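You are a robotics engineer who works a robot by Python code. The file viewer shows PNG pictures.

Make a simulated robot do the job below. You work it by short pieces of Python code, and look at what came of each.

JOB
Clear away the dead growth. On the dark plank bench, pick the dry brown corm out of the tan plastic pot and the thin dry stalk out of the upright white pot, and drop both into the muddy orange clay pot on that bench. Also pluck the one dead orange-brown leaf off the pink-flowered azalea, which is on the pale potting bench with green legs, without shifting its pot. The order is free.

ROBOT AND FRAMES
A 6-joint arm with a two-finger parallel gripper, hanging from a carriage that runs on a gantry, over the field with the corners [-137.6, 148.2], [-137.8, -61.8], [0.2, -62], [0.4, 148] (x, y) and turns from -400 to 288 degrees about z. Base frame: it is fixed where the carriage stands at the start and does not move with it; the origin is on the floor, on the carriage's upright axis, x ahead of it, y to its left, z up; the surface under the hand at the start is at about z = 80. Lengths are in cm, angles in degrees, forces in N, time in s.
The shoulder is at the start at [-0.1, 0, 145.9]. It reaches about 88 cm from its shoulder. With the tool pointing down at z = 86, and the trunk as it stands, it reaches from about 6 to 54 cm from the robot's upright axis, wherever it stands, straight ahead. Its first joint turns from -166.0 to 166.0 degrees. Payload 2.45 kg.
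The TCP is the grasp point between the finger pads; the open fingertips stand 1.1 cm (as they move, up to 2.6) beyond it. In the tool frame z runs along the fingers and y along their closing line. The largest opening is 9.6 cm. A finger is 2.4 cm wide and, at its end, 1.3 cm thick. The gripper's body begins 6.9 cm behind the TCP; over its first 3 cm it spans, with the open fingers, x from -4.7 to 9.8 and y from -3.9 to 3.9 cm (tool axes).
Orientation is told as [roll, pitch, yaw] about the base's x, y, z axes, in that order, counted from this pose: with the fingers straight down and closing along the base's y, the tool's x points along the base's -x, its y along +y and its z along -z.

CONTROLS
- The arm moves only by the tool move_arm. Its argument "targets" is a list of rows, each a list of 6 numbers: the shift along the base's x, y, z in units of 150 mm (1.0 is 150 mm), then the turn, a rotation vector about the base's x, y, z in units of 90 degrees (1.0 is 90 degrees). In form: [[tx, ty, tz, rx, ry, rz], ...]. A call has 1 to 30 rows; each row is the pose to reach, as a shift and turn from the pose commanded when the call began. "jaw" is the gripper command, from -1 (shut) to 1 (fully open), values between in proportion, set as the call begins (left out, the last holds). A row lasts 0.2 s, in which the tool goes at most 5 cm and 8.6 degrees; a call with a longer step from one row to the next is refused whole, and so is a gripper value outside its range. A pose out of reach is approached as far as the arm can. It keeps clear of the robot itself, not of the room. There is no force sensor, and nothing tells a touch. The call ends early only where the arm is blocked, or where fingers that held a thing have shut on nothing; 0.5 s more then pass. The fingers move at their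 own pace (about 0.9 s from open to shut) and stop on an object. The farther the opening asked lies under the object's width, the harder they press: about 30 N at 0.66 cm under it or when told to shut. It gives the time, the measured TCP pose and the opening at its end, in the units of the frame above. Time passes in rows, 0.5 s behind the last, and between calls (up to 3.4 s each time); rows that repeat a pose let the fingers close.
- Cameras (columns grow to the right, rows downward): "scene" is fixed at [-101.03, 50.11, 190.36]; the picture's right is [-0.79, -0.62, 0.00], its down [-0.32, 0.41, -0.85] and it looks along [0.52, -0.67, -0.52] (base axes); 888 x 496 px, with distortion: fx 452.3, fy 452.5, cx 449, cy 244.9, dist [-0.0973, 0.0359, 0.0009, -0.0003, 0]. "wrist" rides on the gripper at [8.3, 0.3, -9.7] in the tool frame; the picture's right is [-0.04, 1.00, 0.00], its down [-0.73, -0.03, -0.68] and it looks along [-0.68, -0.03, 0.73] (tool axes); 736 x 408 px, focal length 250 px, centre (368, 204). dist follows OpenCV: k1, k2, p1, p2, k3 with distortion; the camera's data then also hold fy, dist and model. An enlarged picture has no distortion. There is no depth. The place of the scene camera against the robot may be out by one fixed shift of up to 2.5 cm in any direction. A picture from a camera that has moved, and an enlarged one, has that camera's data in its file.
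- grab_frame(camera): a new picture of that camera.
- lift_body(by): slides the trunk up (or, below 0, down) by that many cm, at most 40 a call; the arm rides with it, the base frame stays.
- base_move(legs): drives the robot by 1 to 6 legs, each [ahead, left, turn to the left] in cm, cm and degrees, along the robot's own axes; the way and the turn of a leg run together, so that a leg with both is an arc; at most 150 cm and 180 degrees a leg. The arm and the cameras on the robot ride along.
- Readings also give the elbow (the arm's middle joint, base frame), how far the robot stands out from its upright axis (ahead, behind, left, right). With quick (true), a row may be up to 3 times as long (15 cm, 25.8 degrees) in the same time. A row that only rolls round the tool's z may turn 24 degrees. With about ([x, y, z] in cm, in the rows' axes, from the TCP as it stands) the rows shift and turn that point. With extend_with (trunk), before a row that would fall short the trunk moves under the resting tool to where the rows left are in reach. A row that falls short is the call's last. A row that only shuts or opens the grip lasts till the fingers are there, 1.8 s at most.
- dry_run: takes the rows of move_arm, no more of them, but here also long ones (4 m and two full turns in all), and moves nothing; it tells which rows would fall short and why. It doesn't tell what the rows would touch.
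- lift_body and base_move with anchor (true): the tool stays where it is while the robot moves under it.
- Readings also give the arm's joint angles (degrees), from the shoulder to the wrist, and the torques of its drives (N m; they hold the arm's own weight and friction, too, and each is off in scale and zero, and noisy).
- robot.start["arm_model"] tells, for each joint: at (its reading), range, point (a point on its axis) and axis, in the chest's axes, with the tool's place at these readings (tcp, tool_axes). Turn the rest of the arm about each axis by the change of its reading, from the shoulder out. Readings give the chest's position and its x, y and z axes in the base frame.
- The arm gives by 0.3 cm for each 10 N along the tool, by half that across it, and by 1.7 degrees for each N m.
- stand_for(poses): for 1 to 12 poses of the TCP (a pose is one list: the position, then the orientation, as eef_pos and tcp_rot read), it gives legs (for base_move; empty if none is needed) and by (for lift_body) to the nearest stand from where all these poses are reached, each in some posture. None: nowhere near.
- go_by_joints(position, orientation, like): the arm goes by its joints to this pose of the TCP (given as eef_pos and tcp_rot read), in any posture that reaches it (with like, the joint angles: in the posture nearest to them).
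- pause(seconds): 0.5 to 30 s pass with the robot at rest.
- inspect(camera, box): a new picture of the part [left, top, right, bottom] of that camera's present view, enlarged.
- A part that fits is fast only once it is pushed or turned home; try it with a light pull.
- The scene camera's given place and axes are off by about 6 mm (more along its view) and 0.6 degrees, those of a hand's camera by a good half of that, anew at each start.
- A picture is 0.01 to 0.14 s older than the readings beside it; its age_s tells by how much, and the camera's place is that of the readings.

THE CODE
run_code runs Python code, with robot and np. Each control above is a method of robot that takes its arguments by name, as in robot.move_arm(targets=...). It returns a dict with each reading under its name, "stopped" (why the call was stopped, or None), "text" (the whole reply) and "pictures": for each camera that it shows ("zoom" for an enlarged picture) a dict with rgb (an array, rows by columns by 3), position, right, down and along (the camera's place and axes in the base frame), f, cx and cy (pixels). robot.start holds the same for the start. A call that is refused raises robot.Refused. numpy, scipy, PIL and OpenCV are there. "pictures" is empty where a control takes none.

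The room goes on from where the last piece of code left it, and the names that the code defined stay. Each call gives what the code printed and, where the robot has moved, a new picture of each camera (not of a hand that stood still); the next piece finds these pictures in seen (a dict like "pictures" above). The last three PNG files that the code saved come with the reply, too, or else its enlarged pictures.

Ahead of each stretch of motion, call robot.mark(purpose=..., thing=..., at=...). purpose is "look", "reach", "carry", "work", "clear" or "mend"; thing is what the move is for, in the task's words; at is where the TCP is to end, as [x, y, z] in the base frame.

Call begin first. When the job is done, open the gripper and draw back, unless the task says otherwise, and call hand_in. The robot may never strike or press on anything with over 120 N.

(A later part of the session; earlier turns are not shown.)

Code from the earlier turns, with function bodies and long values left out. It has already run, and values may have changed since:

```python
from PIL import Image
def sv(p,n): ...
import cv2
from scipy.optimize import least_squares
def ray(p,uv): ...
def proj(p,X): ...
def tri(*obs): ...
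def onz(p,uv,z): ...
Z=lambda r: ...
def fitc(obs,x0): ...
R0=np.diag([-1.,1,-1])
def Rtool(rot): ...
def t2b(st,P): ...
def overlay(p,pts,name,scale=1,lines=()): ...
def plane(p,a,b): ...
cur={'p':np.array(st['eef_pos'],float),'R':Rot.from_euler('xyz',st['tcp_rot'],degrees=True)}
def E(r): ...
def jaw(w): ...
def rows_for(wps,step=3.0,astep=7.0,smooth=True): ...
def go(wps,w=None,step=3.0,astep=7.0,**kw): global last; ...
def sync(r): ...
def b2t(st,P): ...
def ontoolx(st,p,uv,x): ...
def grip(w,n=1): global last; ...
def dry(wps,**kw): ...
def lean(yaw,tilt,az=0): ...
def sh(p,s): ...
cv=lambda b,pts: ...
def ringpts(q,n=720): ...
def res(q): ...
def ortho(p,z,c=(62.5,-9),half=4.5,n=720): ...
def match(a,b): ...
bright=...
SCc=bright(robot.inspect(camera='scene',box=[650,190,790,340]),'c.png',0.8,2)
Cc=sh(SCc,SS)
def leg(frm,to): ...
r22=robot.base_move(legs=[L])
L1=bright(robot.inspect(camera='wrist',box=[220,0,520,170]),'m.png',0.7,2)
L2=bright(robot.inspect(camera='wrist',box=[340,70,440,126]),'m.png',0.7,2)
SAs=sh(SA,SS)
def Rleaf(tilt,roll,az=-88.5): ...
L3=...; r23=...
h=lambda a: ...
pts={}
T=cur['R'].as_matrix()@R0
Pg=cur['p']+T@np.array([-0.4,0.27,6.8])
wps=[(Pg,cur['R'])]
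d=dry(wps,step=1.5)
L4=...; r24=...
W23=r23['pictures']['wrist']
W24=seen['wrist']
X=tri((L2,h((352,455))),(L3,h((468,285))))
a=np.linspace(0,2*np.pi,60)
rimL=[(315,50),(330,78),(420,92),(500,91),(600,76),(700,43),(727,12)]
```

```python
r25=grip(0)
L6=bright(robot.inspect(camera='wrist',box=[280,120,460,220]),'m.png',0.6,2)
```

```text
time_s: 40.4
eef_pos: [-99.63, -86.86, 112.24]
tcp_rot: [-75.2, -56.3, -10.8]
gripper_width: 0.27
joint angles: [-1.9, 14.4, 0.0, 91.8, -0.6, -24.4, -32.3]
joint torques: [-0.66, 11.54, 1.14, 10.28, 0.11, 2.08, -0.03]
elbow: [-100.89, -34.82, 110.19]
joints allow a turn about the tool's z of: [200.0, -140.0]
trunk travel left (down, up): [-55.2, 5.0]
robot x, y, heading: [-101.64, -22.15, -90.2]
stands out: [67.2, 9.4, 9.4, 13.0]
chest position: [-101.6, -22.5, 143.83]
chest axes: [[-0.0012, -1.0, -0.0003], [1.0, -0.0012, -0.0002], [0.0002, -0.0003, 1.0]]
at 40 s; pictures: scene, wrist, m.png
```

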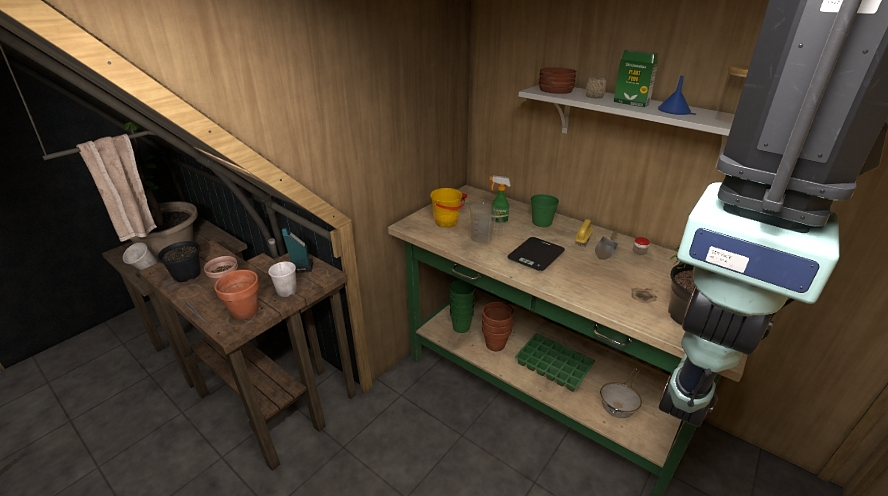

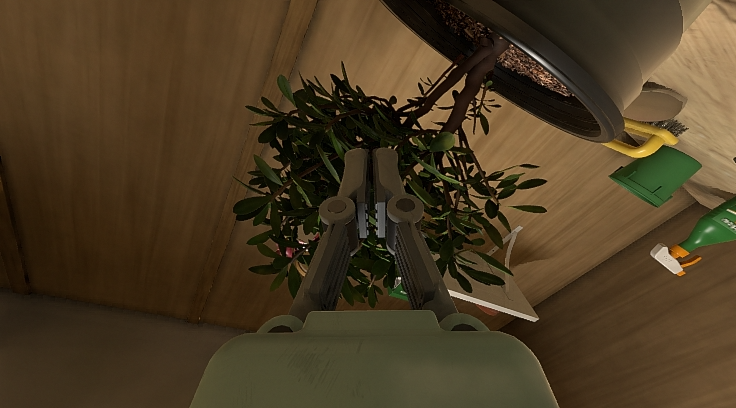

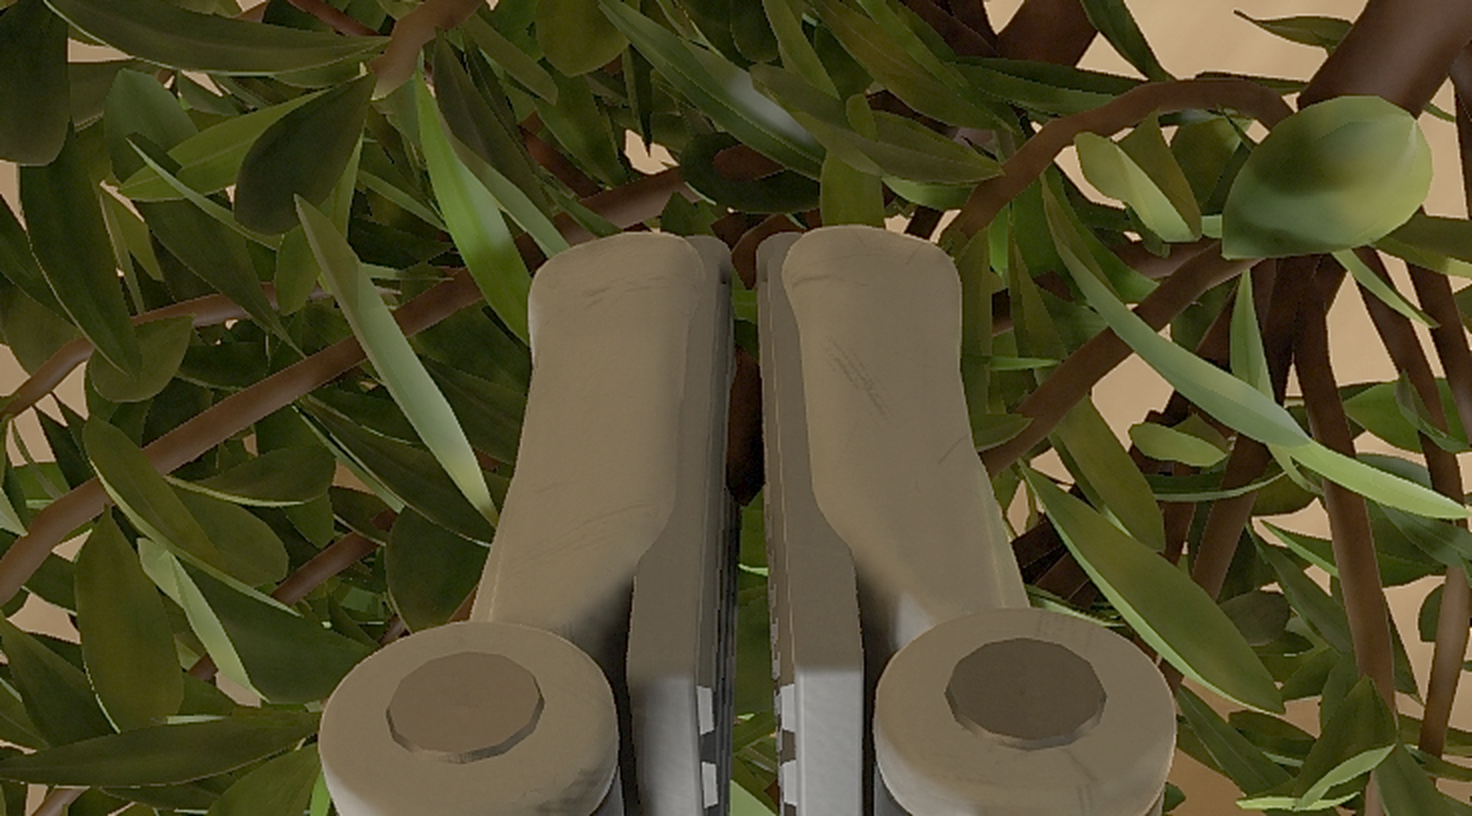

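```python
W25=seen['wrist']
SD=Z(robot.inspect(camera='scene',box=[650,190,790,340]))
cr=lambda p:p['rgb'][200:480,230:400]
Image.fromarray(((np.hstack([cr(SCc),cr(SD)])/255.)**0.6*255).astype('uint8')).resize((1360,1120),Image.LANCZOS).save('s.png')
Image.fromarray(((np.vstack([W24['rgb'][:220,340:],W25['rgb'][:220,340:]])/255.)**0.6*255).astype('uint8')).resize((1188,1320),Image.LANCZOS).save('w.png')
```

```text
at 40 s; pictures: s.png, w.png
```

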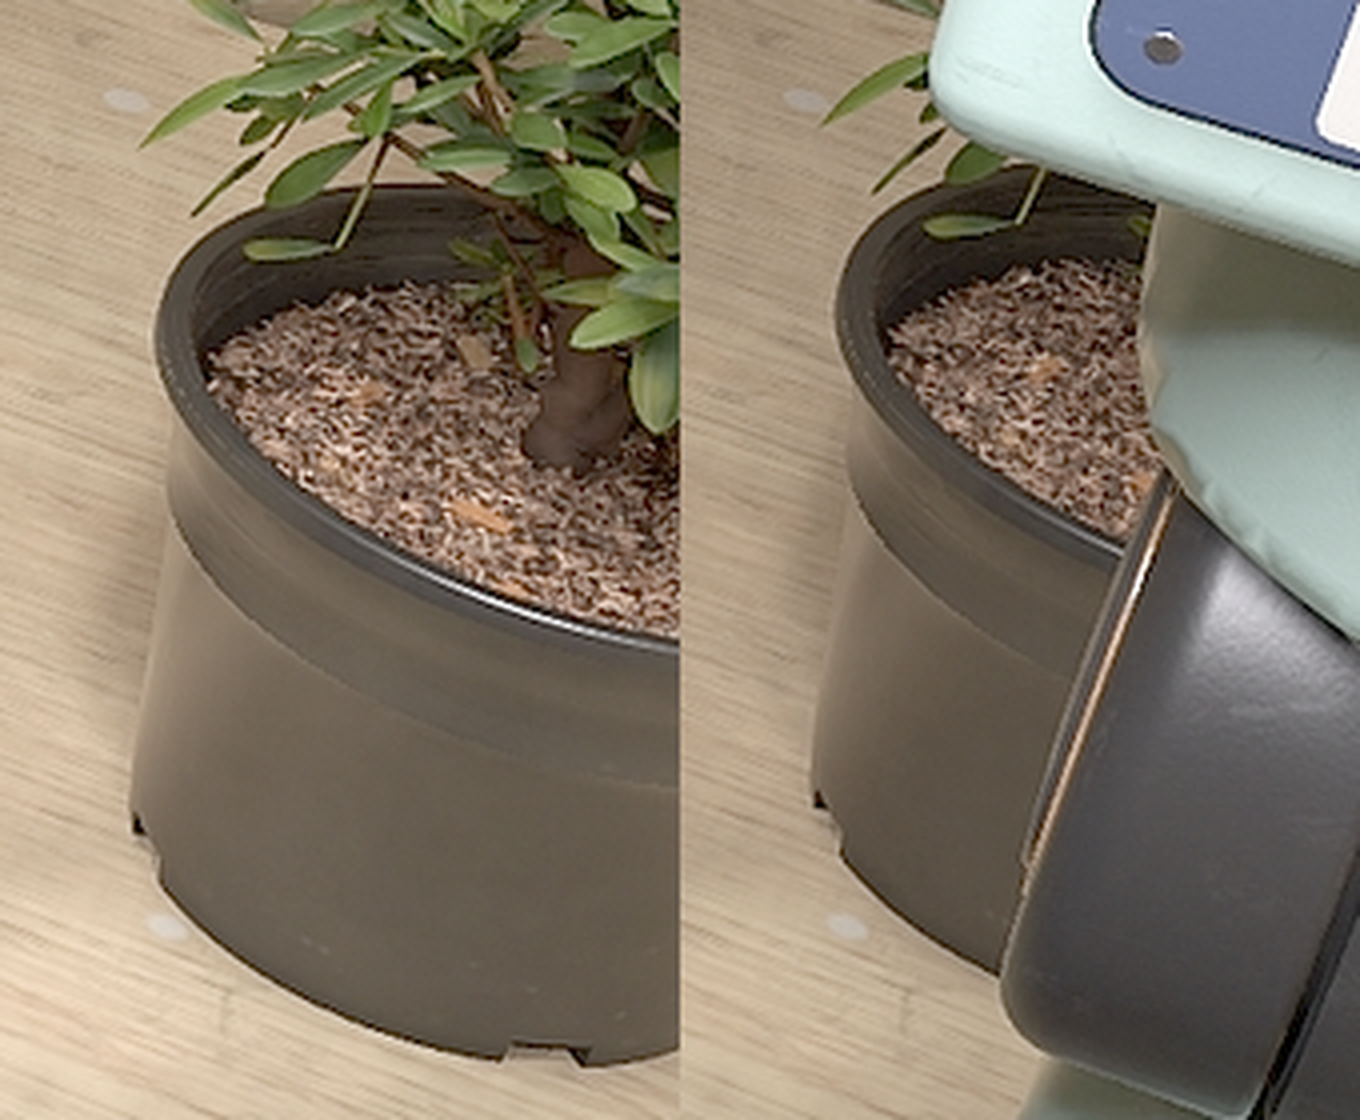

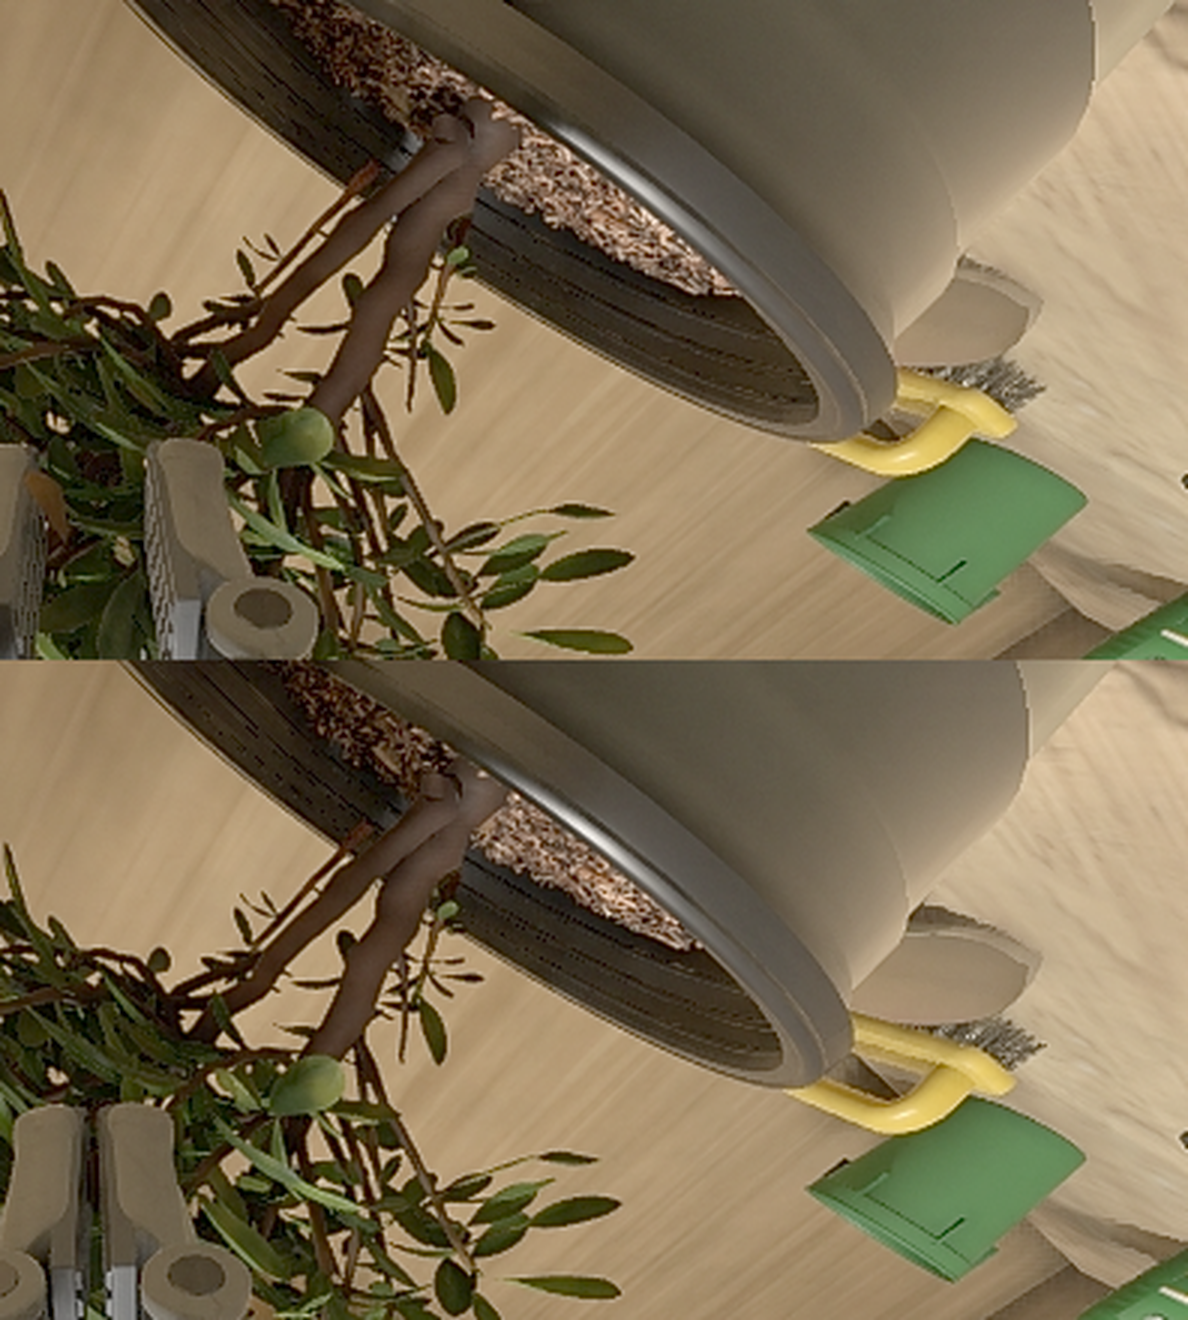

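```python
def potshift(ref=None):
    p=Z(robot.inspect(camera='scene',box=[650,190,790,340]));out={}
    g=lambda q:cv2.resize(cv2.cvtColor(q['rgb'],cv2.COLOR_RGB2GRAY),None,fx=4,fy=4,interpolation=cv2.INTER_CUBIC)
    a,b=g(SCc),g(p)
    for n,(u,v),z,w in [('left notch',(266,408),88.5,9),('front notch',(366,464),88.3,14),('chip L',(322,298),101,10),('chip F',(350,329),101,10),('soil R',(450,340),101,10),('leaf L',(300,262),108,10),('leaf R',(541,287),112,10),('flower',(470,50),130,14)]:
        t=a[(v-w)*4:(v+w)*4,(u-w)*4:(u+w)*4];s=b[(v-w-20)*4:(v+w+20)*4,(u-w-20)*4:(u+w+20)*4]
        m=cv2.matchTemplate(s,t,cv2.TM_CCOEFF_NORMED);_,c,_,l=cv2.minMaxLoc(m);du,dv=l[0]/4-20,l[1]/4-20
        if c>0.75: print(n,round(c,2),(du,dv),onz(Cc,(u,v),z),onz(Cc,(u+du,v+dv),z)-onz(Cc,(u,v),z))
    return p
potshift()
robot.mark(purpose='work',thing='dead orange-brown leaf',at=[-99.7,-80,111.5])
r26=go([(cur['p']+[0,1.6,-0.2],cur['R'])],step=0.5)
L7=bright(robot.inspect(camera='wrist',box=[280,120,460,220]),'m.png',0.6,2)
p=potshift()
```

```text
left notch 0.97 (0.25, -6.5) [-87.58 -93.26  88.5 ] [ 0.28 -1.16  0.  ]
front notch 0.89 (-20.0, 17.0) [-98.22 -90.63  88.3 ] [1.03 4.   0.  ]
chip L 0.82 (-0.5, -6.25) [-88.82 -98.21 101.  ] [ 0.33 -1.18  0.  ]
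leaf L 0.97 (0.0, -6.0) [-86.37 -91.97 108.  ] [ 0.28 -1.15  0.  ]
time_s: 41.6
eef_pos: [-99.54, -85.46, 111.93]
tcp_rot: [-75.1, -56.3, -10.9]
gripper_width: 0.27
joint angles: [-2.0, 11.9, 0.0, 94.5, -0.8, -24.7, -32.2]
joint torques: [0.12, 9.91, 0.85, 10.71, -0.12, 2.34, 0.0]
elbow: [-101.17, -33.65, 109.92]
joints allow a turn about the tool's z of: [200.0, -140.0]
trunk travel left (down, up): [-55.2, 5.0]
robot x, y, heading: [-101.65, -22.15, -90.2]
stands out: [65.7, 9.4, 9.4, 13.0]
chest position: [-101.58, -22.51, 143.83]
chest axes: [[-0.0012, -1.0, -0.0001], [1.0, -0.0012, 0.0], [0.0, -0.0001, 1.0]]
left notch 0.97 (0.25, -6.5) [-87.58 -93.26  88.5 ] [ 0.28 -1.16  0.  ]
front notch 0.88 (10.75, 19.75) [-98.22 -90.63  88.3 ] [-1.55  2.5   0.  ]
chip L 0.82 (-0.5, -6.25) [-88.82 -98.21 101.  ] [ 0.33 -1.18  0.  ]
leaf L 0.98 (0.0, -6.0) [-86.37 -91.97 108.  ] [ 0.28 -1.15  0.  ]
at 42 s; pictures: scene, wrist, m.png
```

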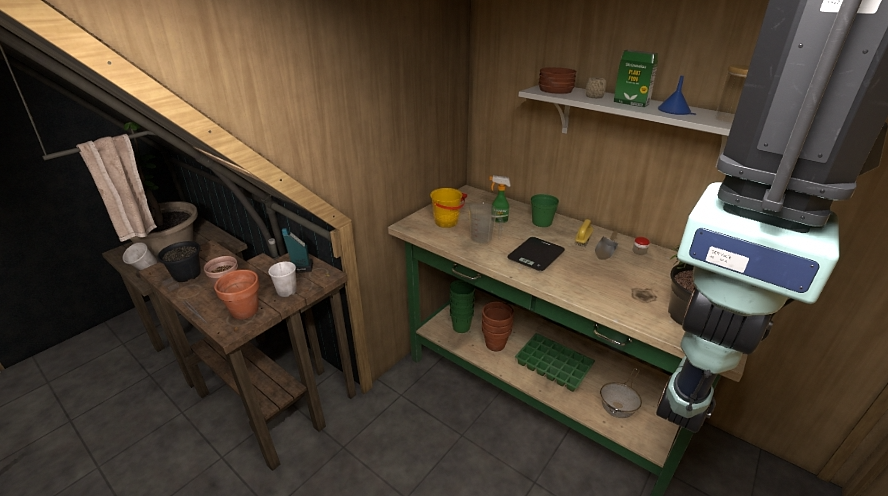

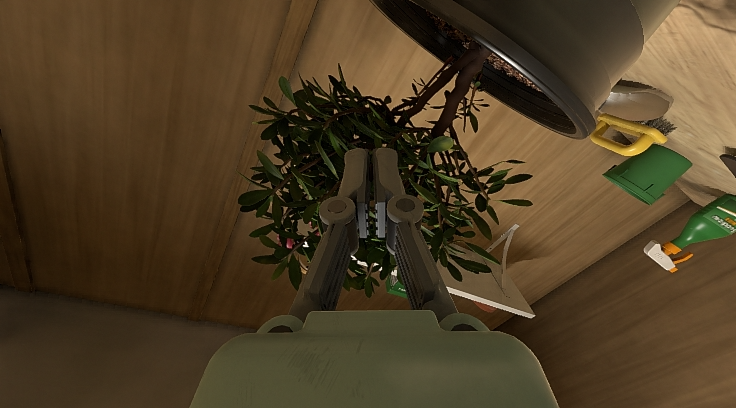

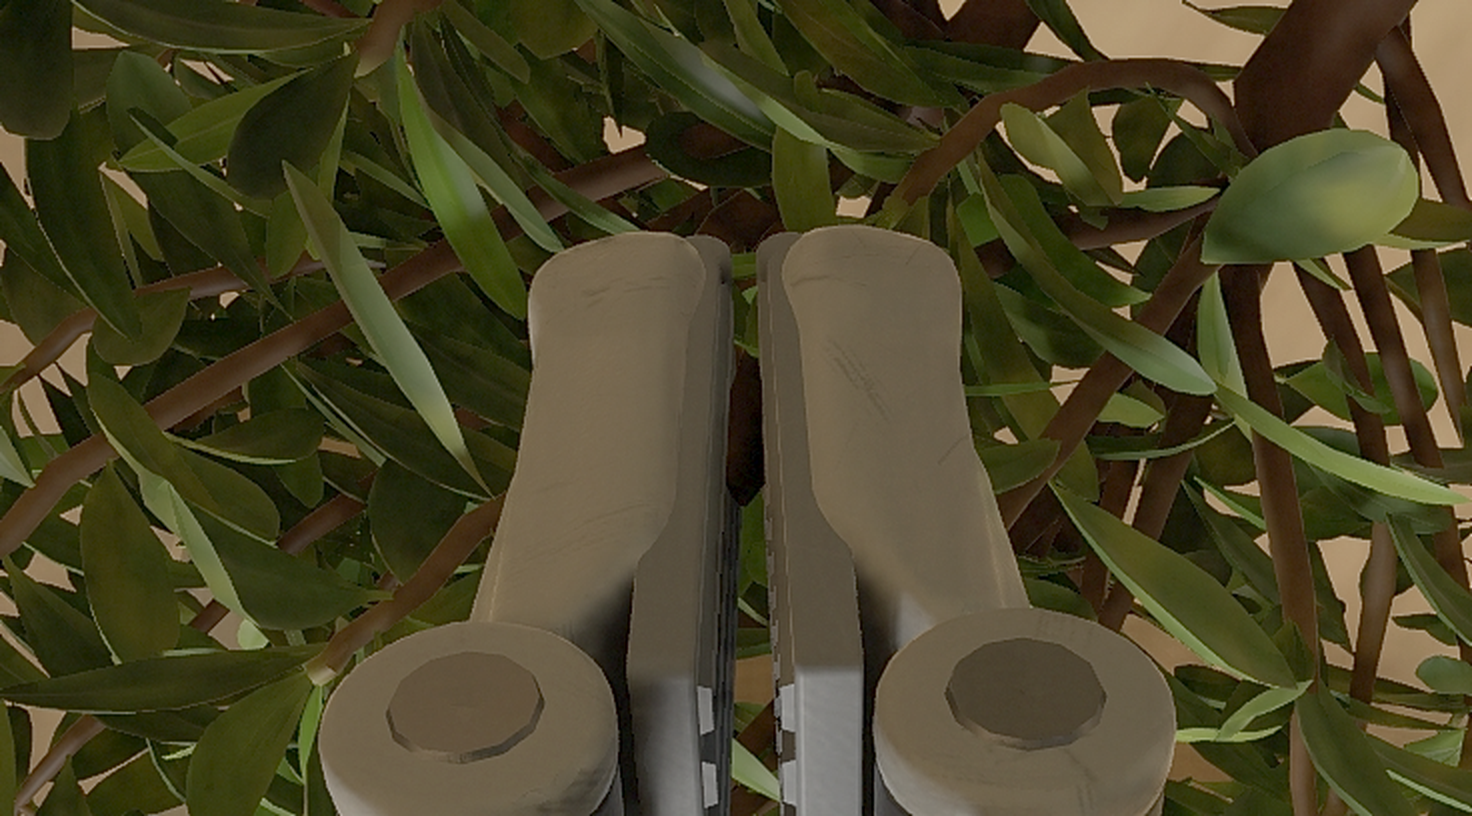

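```python
W26=seen['wrist']
robot.mark(purpose='mend',thing='azalea pot',at=[-94.5,-82,108])
Rh=lean(-84,46,-84)
wps=[([-99,-80.5,111],Rleaf(72,-22,-87)),([-95.3,-81.5,108],Rh)];d=dry(wps,step=2.5)
if 'every row' in d['text']:
    r27=go(wps,step=2.5)
    L8=bright(robot.inspect(camera='wrist',box=[200,100,540,290]),'m.png',0.6,2)
    p=potshift()
```

```text
every row is in reach
time_s: 44.5
eef_pos: [-95.12, -81.62, 107.9]
tcp_rot: [-0.1, -45.9, -84.0]
gripper_width: 0.27
joint angles: [-6.2, 19.4, 0.0, 99.8, -0.1, -73.3, 0.1]
joint torques: [-0.14, 12.43, 1.33, 8.78, -0.09, 1.54, 0.02]
elbow: [-99.81, -37.55, 111.8]
joints allow a turn about the tool's z of: [170.0, -170.0]
trunk travel left (down, up): [-55.2, 5.0]
robot x, y, heading: [-101.64, -22.15, -90.2]
stands out: [61.9, 9.4, 9.6, 13.0]
chest position: [-101.58, -22.52, 143.83]
chest axes: [[-0.0012, -1.0, 0.0001], [1.0, -0.0012, 0.0], [0.0, 0.0001, 1.0]]
left notch 0.97 (0.25, -6.5) [-87.58 -93.26  88.5 ] [ 0.28 -1.16  0.  ]
front notch 0.85 (-20.0, 6.0) [-98.22 -90.63  88.3 ] [1.42 2.25 0.  ]
chip L 0.82 (-0.5, -6.25) [-88.82 -98.21 101.  ] [ 0.33 -1.18  0.  ]
leaf L 0.97 (0.25, -6.0) [-86.37 -91.97 108.  ] [ 0.26 -1.16  0.  ]
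at 45 s; pictures: scene, wrist, m.png
```

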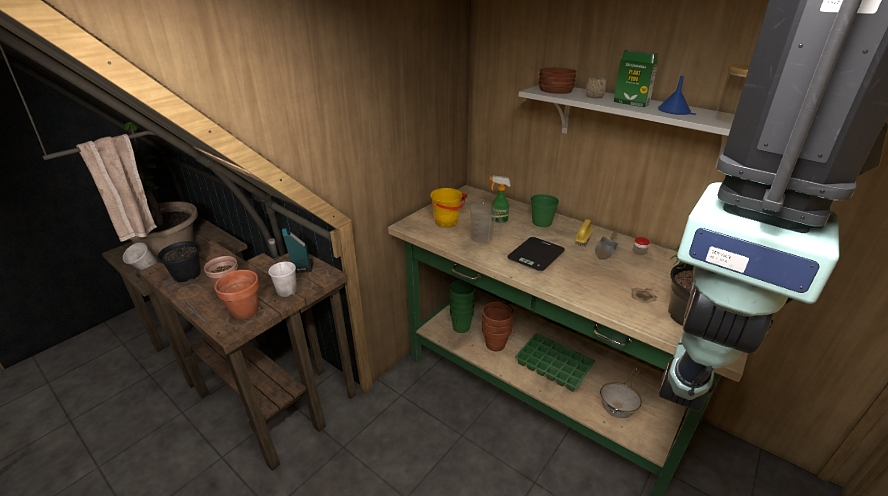

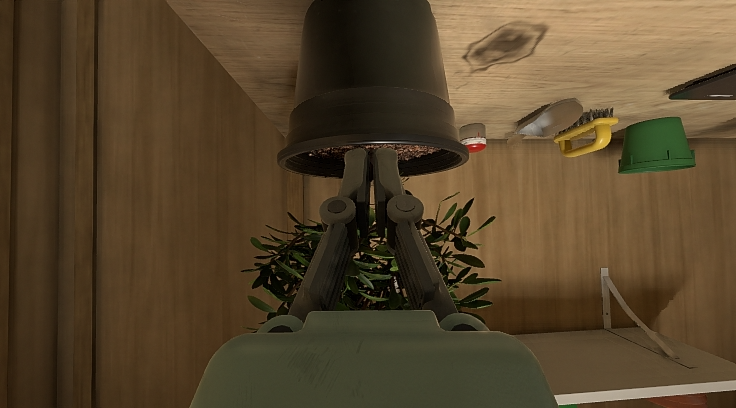

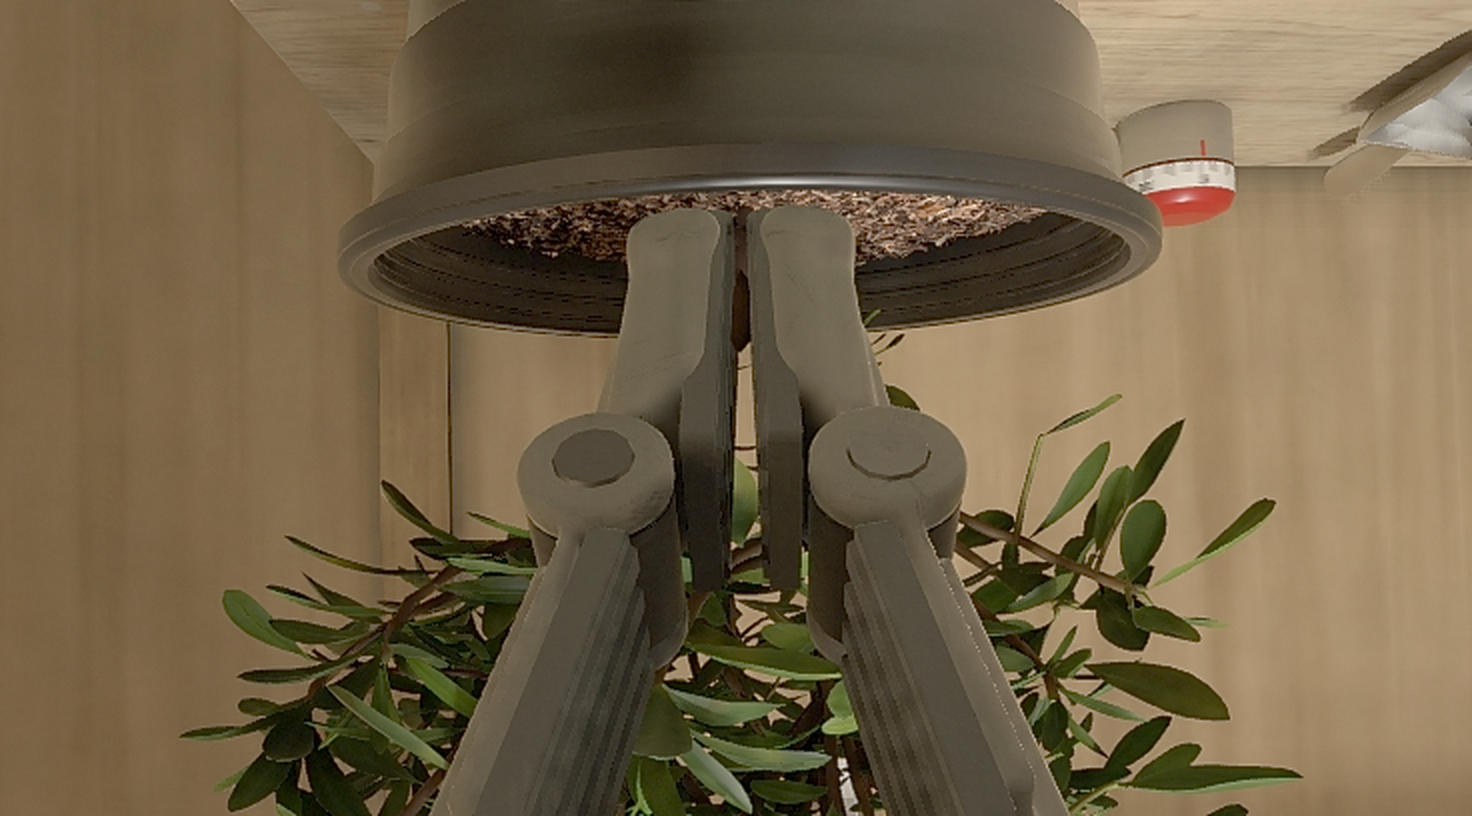

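```python
def fitray(obs,x0):
    a=np.linspace(0,2*np.pi,1500)
    def res(q):
        P=np.stack([q[0]+q[3]*np.cos(a),q[1]+q[3]*np.sin(a),q[2]+0*a],1);out=[]
        for p,ps in obs:
            U=proj(p,P).astype('float32').reshape(-1,1,2)
            for uv in ps: out.append(cv2.pointPolygonTest(U,(float(uv[0]),float(uv[1])),True)/p['f']*30)
        return out
    r=least_squares(res,x0,diff_step=1e-3);return r.x,r.fun
dl=np.array([0.28,-1.16,0])
o8=(L8,[h(a) for a in[(375,268),(400,243),(500,213),(620,196),(760,190),(900,193),(1040,208),(1110,228),(1132,252),(1090,285),(980,314),(880,326),(600,332),(480,316),(405,293)]])
o1=(sh(L1,dl),[h(a) for a in[(655,115),(680,85),(760,48),(900,14),(1380,18),(1413,48),(1370,95),(1250,140),(1120,166),(900,180),(760,168),(685,145)]])
print(fitray([o8,o1],[-94,-97.5,103.8,9.7]))
oS=(sh(Cc,dl),[h(a) for a in[(556,570),(580,615),(660,675),(770,718),(870,727),(950,708),(978,668),(955,612),(580,528)]])
print(fitray([o8,o1,oS],[-94,-97.5,103.8,9.7]))
L1s=sh(L1,dl)
for n,a,b in[('leaf r',(1430,243),(1183,420)),('leaf r2',(1374,219),(1120,396)),('leaf l',(676,331),(383,481)),('l2',(526,564),(180,737)),('node2 leaf',(1012,588),(750,812)),('node2 leaf2',(1103,362),(840,672)),('r3',(1408,522),(1228,718))]:
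    print(n,tri((L1s,h(a)),(L8,h(b))))
print('timer',tri((L8,h((1203,147))),(Cc,h((325,391)))))
print('knot',tri((seen['wrist'],(507,44)),(Cc,h((358,692)))))
```

```text
(array([-93.18, -98.16, 103.68,   9.82]), array([-0.03, -0.23, -0.29, -0.3 , -0.22, -0.16, -0.12, -0.06,  0.11,
        0.09,  0.01,  0.03,  0.05,  0.18,  0.32,  0.08,  0.17,  0.17,
        0.21,  0.39,  0.01, -0.28, -0.37, -0.38, -0.26, -0.13,  0.  ]))
(array([-93.29, -97.62, 103.78,   9.67]), array([ 0.04, -0.19, -0.27, -0.29, -0.22, -0.16, -0.12, -0.07,  0.1 ,
        0.1 ,  0.02,  0.03,  0.06,  0.2 ,  0.36,  0.07,  0.17,  0.17,
        0.2 ,  0.38, -0.01, -0.29, -0.38, -0.38, -0.27, -0.13, -0.01,
        0.1 ,  0.06,  0.  , -0.06, -0.08, -0.14, -0.15, -0.07,  0.16]))
leaf r (array([-80.68, -99.01, 107.49]), [np.float64(0.0), np.float64(0.0)])
leaf r2 (array([ -81.66, -100.79,  106.64]), [np.float64(0.05), np.float64(0.05)])
leaf l (array([-102.63,  -96.4 ,  108.8 ]), [np.float64(0.19), np.float64(0.19)])
l2 (array([-107.58,  -96.39,  114.87]), [np.float64(0.17), np.float64(0.17)])
node2 leaf (array([-94.17, -90.28, 115.41]), [np.float64(0.17), np.float64(0.17)])
node2 leaf2 (array([-94.34, -81.1 , 110.79]), [np.float64(0.28), np.float64(0.28)])
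r3 (array([-82.97, -92.93, 114.57]), [np.float64(0.05), np.float64(0.05)])
timer (array([ -65.43, -125.07,   91.65]), [np.float64(0.03), np.float64(0.03)])
knot (array([-76.79, -97.3 ,  89.27]), [np.float64(0.07), np.float64(0.07)])
at 45 s; pictures: none, as the robot has not moved
```

```python
for n,a,b in [('round tip',(1098,448),(327,283)),('g tip',(915,581),(381,275)),('big tip',(1012,732),(368,218)),('node2',(1062,542),(337,228)),('g4',(850,402),(363,326))]:
    X=tri((L2,h(a)),(SAs,b));print(n,X[0]+dl+[0,-1,0],X[1])
print(tri((L1,h((1103,362))),(SAs,(187,262)))[0]+dl+[0,-1,0],tri((L1,h((1092,520))),(SAs,(221,218)))[0]+dl+[0,-1,0])
o,d=ray(L8,h((700,191)));print([o+d*(y-o[1])/d[1] for y in(-87.9,-88.4,-88.9)])
Image.fromarray(((W26['rgb'][40:330,220:580]/255.)**0.5*255).astype('uint8')).resize((1440,1160),Image.LANCZOS).save('w.png')
```

```text
round tip [-96.62 -87.16 112.82] [np.float64(0.31), np.float64(0.31)]
g tip [-97.87 -87.27 113.64] [np.float64(0.29), np.float64(0.29)]
big tip [-97.   -88.24 114.83] [np.float64(0.28), np.float64(0.28)]
node2 [-96.4  -89.34 113.56] [np.float64(0.19), np.float64(0.19)]
g4 [-98.19 -86.31 112.35] [np.float64(0.04), np.float64(0.04)]
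[-92.87 -89.51 110.56] [-93.41 -87.36 113.71]
[array([-95.11, -87.9 , 103.66]), array([-95.08, -88.4 , 103.53]), array([-95.05, -88.9 , 103.4 ])]
at 45 s; pictures: w.png
```

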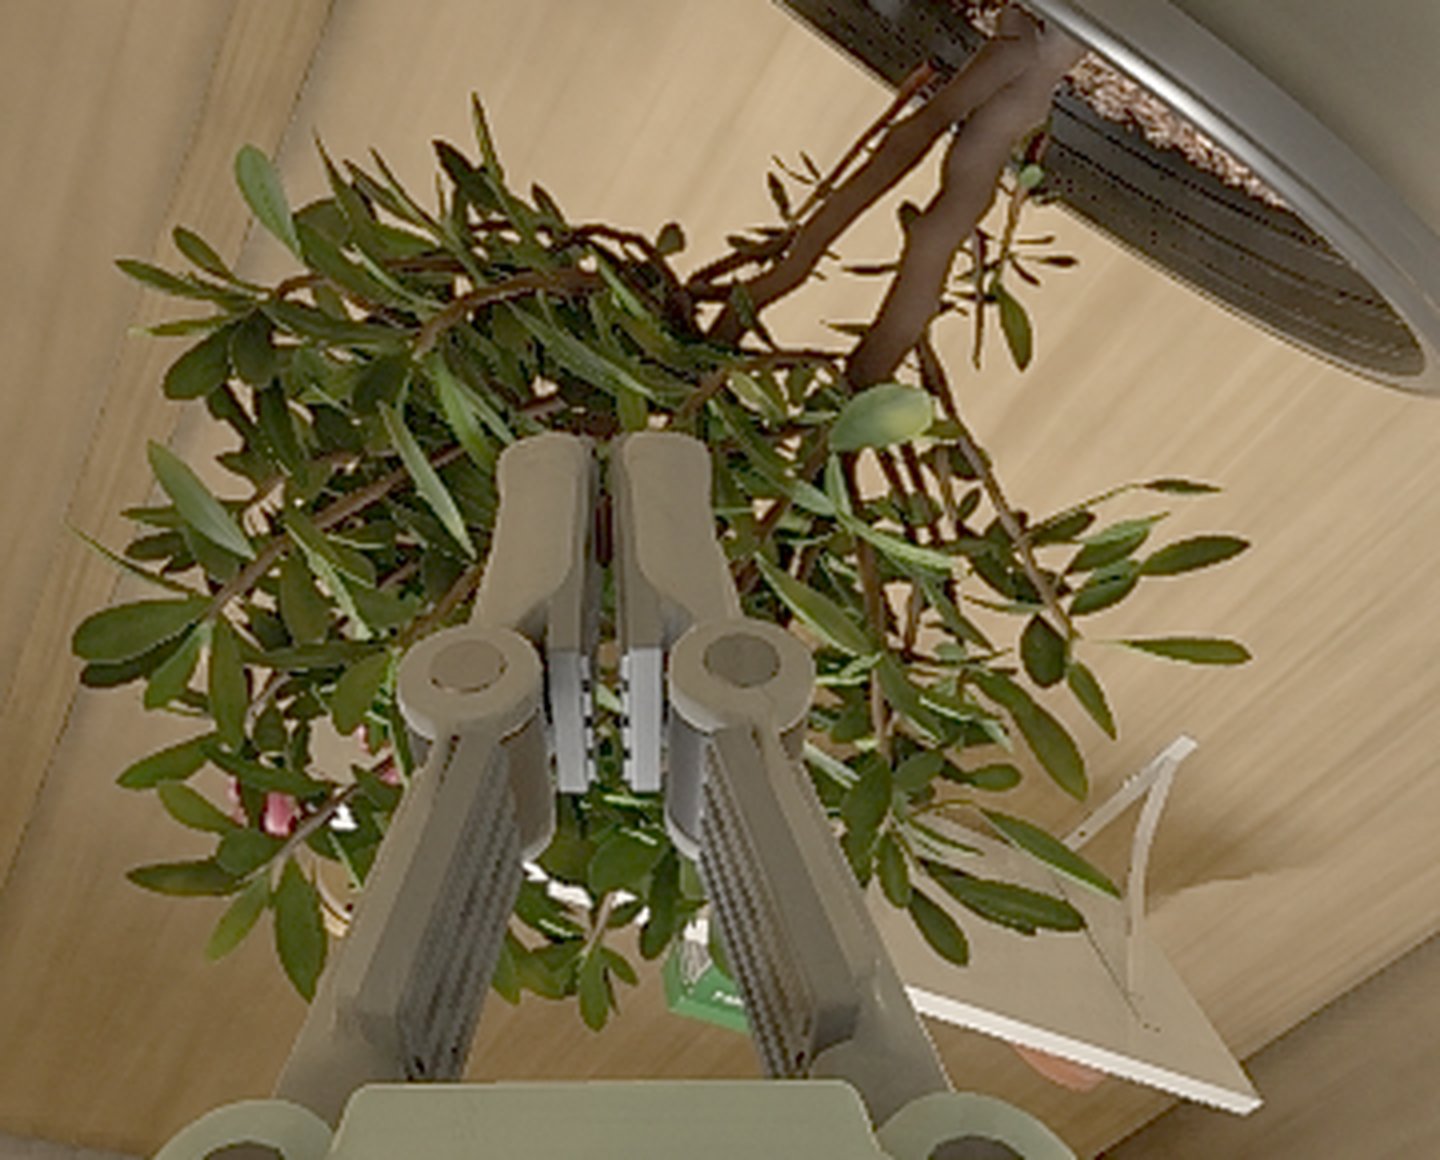

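```python
robot.mark(purpose='mend',thing='azalea pot',at=[-95.7,-86.8,105.5])
Rh=lean(-84.5,50,-84.5)
wps=[([-95.4,-86.8,107.15],Rh),([-95.4,-88.5,105.45],Rh)];d=dry(wps,step=1.2)
if 'every row' in d['text']:
    r28=go(wps,step=1.2)
    L9=bright(robot.inspect(camera='wrist',box=[200,100,540,290]),'m.png',0.6,2)
    p=potshift()
```

```text
every row is in reach
time_s: 46.6
eef_pos: [-95.42, -88.57, 105.46]
tcp_rot: [0.3, -50.1, -84.6]
gripper_width: 0.27
joint angles: [-5.3, 26.8, 0.0, 80.9, 0.5, -57.6, -0.4]
joint torques: [0.95, 14.16, 1.05, 9.21, -0.08, 1.78, -0.01]
elbow: [-99.86, -41.6, 113.76]
joints allow a turn about the tool's z of: [170.0, -170.0]
trunk travel left (down, up): [-55.2, 5.0]
robot x, y, heading: [-101.64, -22.15, -90.2]
stands out: [68.8, 9.4, 9.4, 13.0]
chest position: [-101.58, -22.51, 143.83]
chest axes: [[-0.0012, -1.0, 0.0], [1.0, -0.0012, 0.0], [0.0, 0.0, 1.0]]
left notch 0.97 (0.25, -6.5) [-87.58 -93.26  88.5 ] [ 0.28 -1.16  0.  ]
front notch 0.88 (-20.0, 5.5) [-98.22 -90.63  88.3 ] [1.44 2.17 0.  ]
chip L 0.82 (-0.5, -6.25) [-88.82 -98.21 101.  ] [ 0.33 -1.18  0.  ]
leaf L 0.98 (0.0, -6.0) [-86.37 -91.97 108.  ] [ 0.28 -1.15  0.  ]
at 47 s; pictures: scene, wrist, m.png
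```

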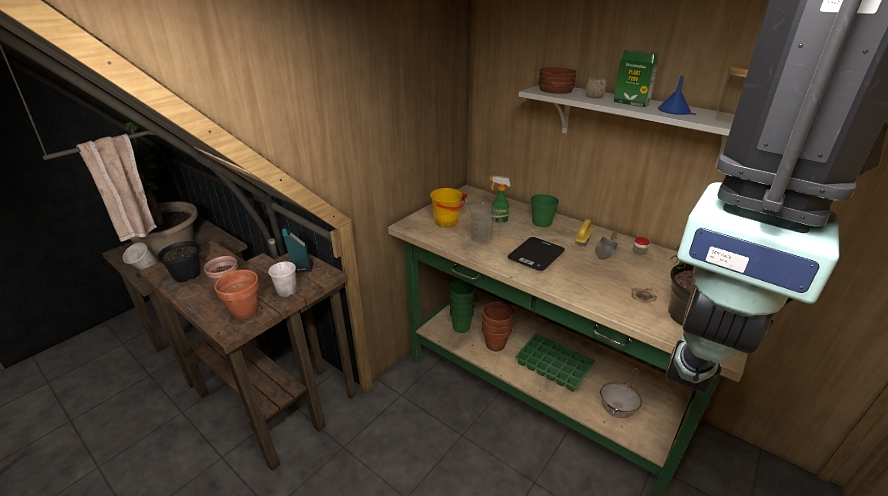

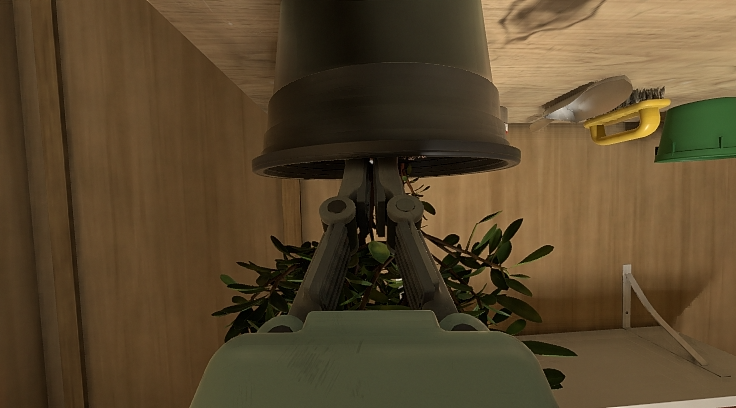

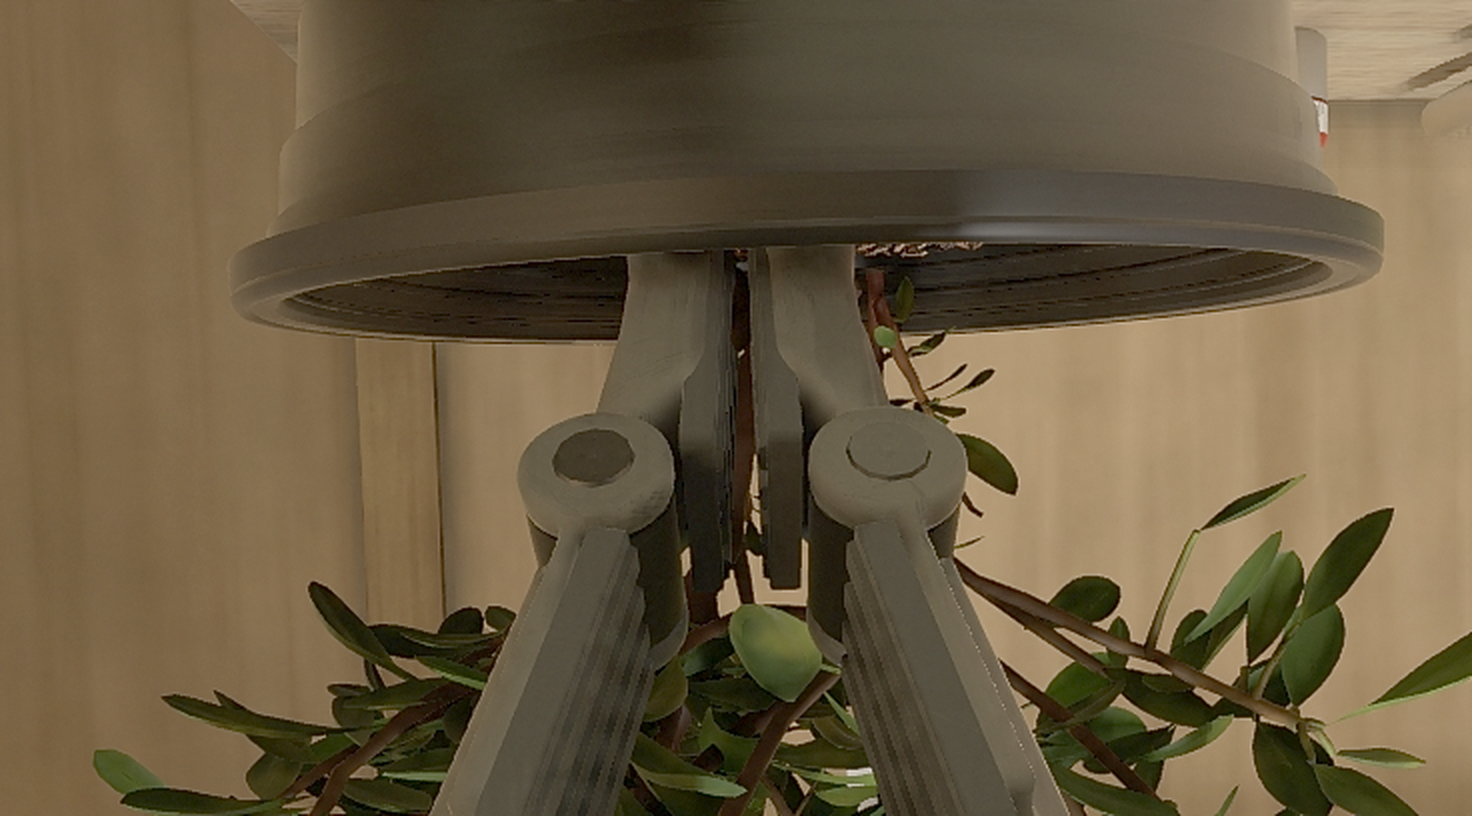

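```python
r29=go([(cur['p']+1.5*np.array([-0.235,0.97,0]),cur['R'])],step=0.3)
L9=bright(robot.inspect(camera='wrist',box=[200,100,540,290]),'m.png',0.6,1)
p=potshift()
```

```text
time_s: 48.1
eef_pos: [-95.62, -87.4, 105.69]
tcp_rot: [0.3, -50.8, -84.3]
gripper_width: 0.27
joint angles: [-5.0, 24.5, 0.0, 84.6, 0.9, -58.4, -0.9]
joint torques: [1.81, 8.2, 1.11, 5.3, -0.09, -0.69, 0.03]
elbow: [-100.15, -40.24, 113.03]
joints allow a turn about the tool's z of: [170.0, -170.0]
trunk travel left (down, up): [-55.2, 5.0]
robot x, y, heading: [-101.64, -22.15, -90.2]
stands out: [67.8, 9.4, 9.4, 13.0]
chest position: [-101.51, -22.47, 143.71]
chest axes: [[-0.0012, -1.0, 0.0009], [1.0, -0.0012, 0.0002], [-0.0002, 0.0009, 1.0]]
left notch 0.97 (0.5, -3.25) [-87.58 -93.26  88.5 ] [ 0.11 -0.6   0.  ]
front notch 0.88 (-20.0, 4.75) [-98.22 -90.63  88.3 ] [1.47 2.05 0.  ]
chip L 0.87 (0.0, -3.25) [-88.82 -98.21 101.  ] [ 0.15 -0.63  0.  ]
leaf L 0.98 (0.25, -3.0) [-86.37 -91.97 108.  ] [ 0.12 -0.59  0.  ]
at 48 s; pictures: scene, wrist, m.png
```

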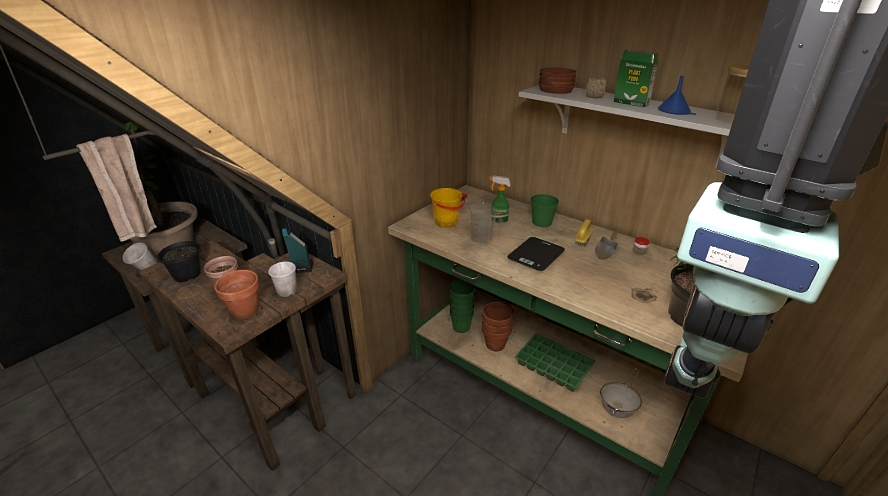

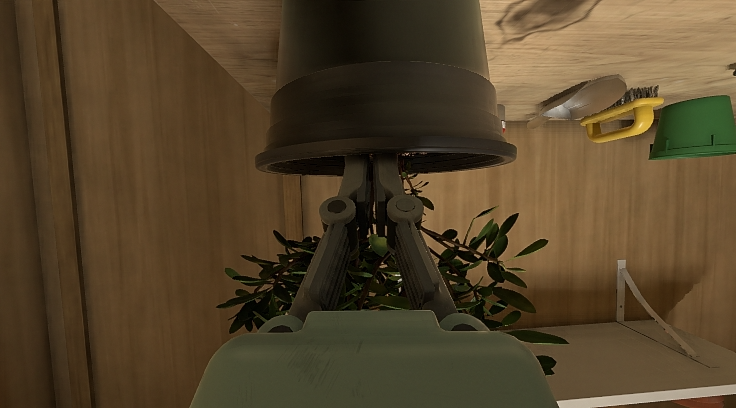

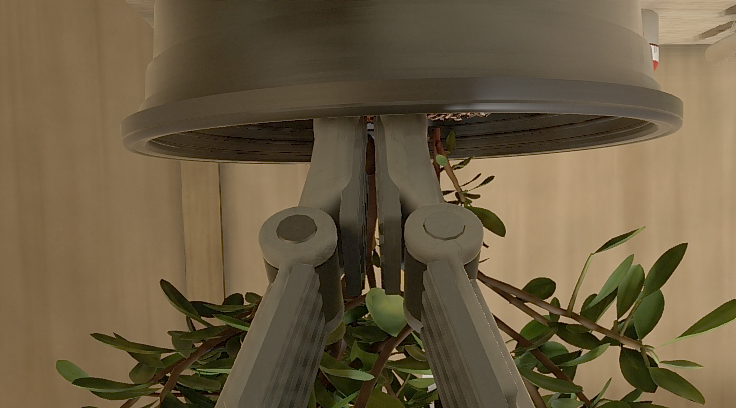

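```python
r30=go([(cur['p']+0.62*np.array([-0.22,0.975,0]),cur['R'])],step=0.3)
p=potshift()
```

```text
time_s: 49.2
eef_pos: [-95.68, -86.88, 105.65]
tcp_rot: [0.2, -50.9, -84.4]
gripper_width: 0.27
joint angles: [-4.9, 23.5, 0.0, 86.3, 0.9, -58.9, -1.0]
joint torques: [0.72, 8.19, 0.68, 6.07, -0.19, -0.9, 0.06]
elbow: [-100.08, -39.84, 113.01]
joints allow a turn about the tool's z of: [170.0, -170.0]
trunk travel left (down, up): [-55.2, 5.0]
robot x, y, heading: [-101.64, -22.16, -90.2]
stands out: [67.2, 9.4, 9.4, 13.0]
chest position: [-101.51, -22.49, 143.71]
chest axes: [[-0.0012, -1.0, 0.0011], [1.0, -0.0012, 0.0002], [-0.0002, 0.0011, 1.0]]
left notch 0.98 (0.75, -0.25) [-87.58 -93.26  88.5 ] [-0.05 -0.09  0.  ]
front notch 0.89 (-20.0, 4.75) [-98.22 -90.63  88.3 ] [1.47 2.05 0.  ]
chip L 0.85 (0.5, -0.5) [-88.82 -98.21 101.  ] [-0.02 -0.13  0.  ]
leaf L 0.97 (0.25, -0.25) [-86.37 -91.97 108.  ] [-0.01 -0.06  0.  ]
at 49 s; pictures: scene, wrist, 131_zoom.png
```

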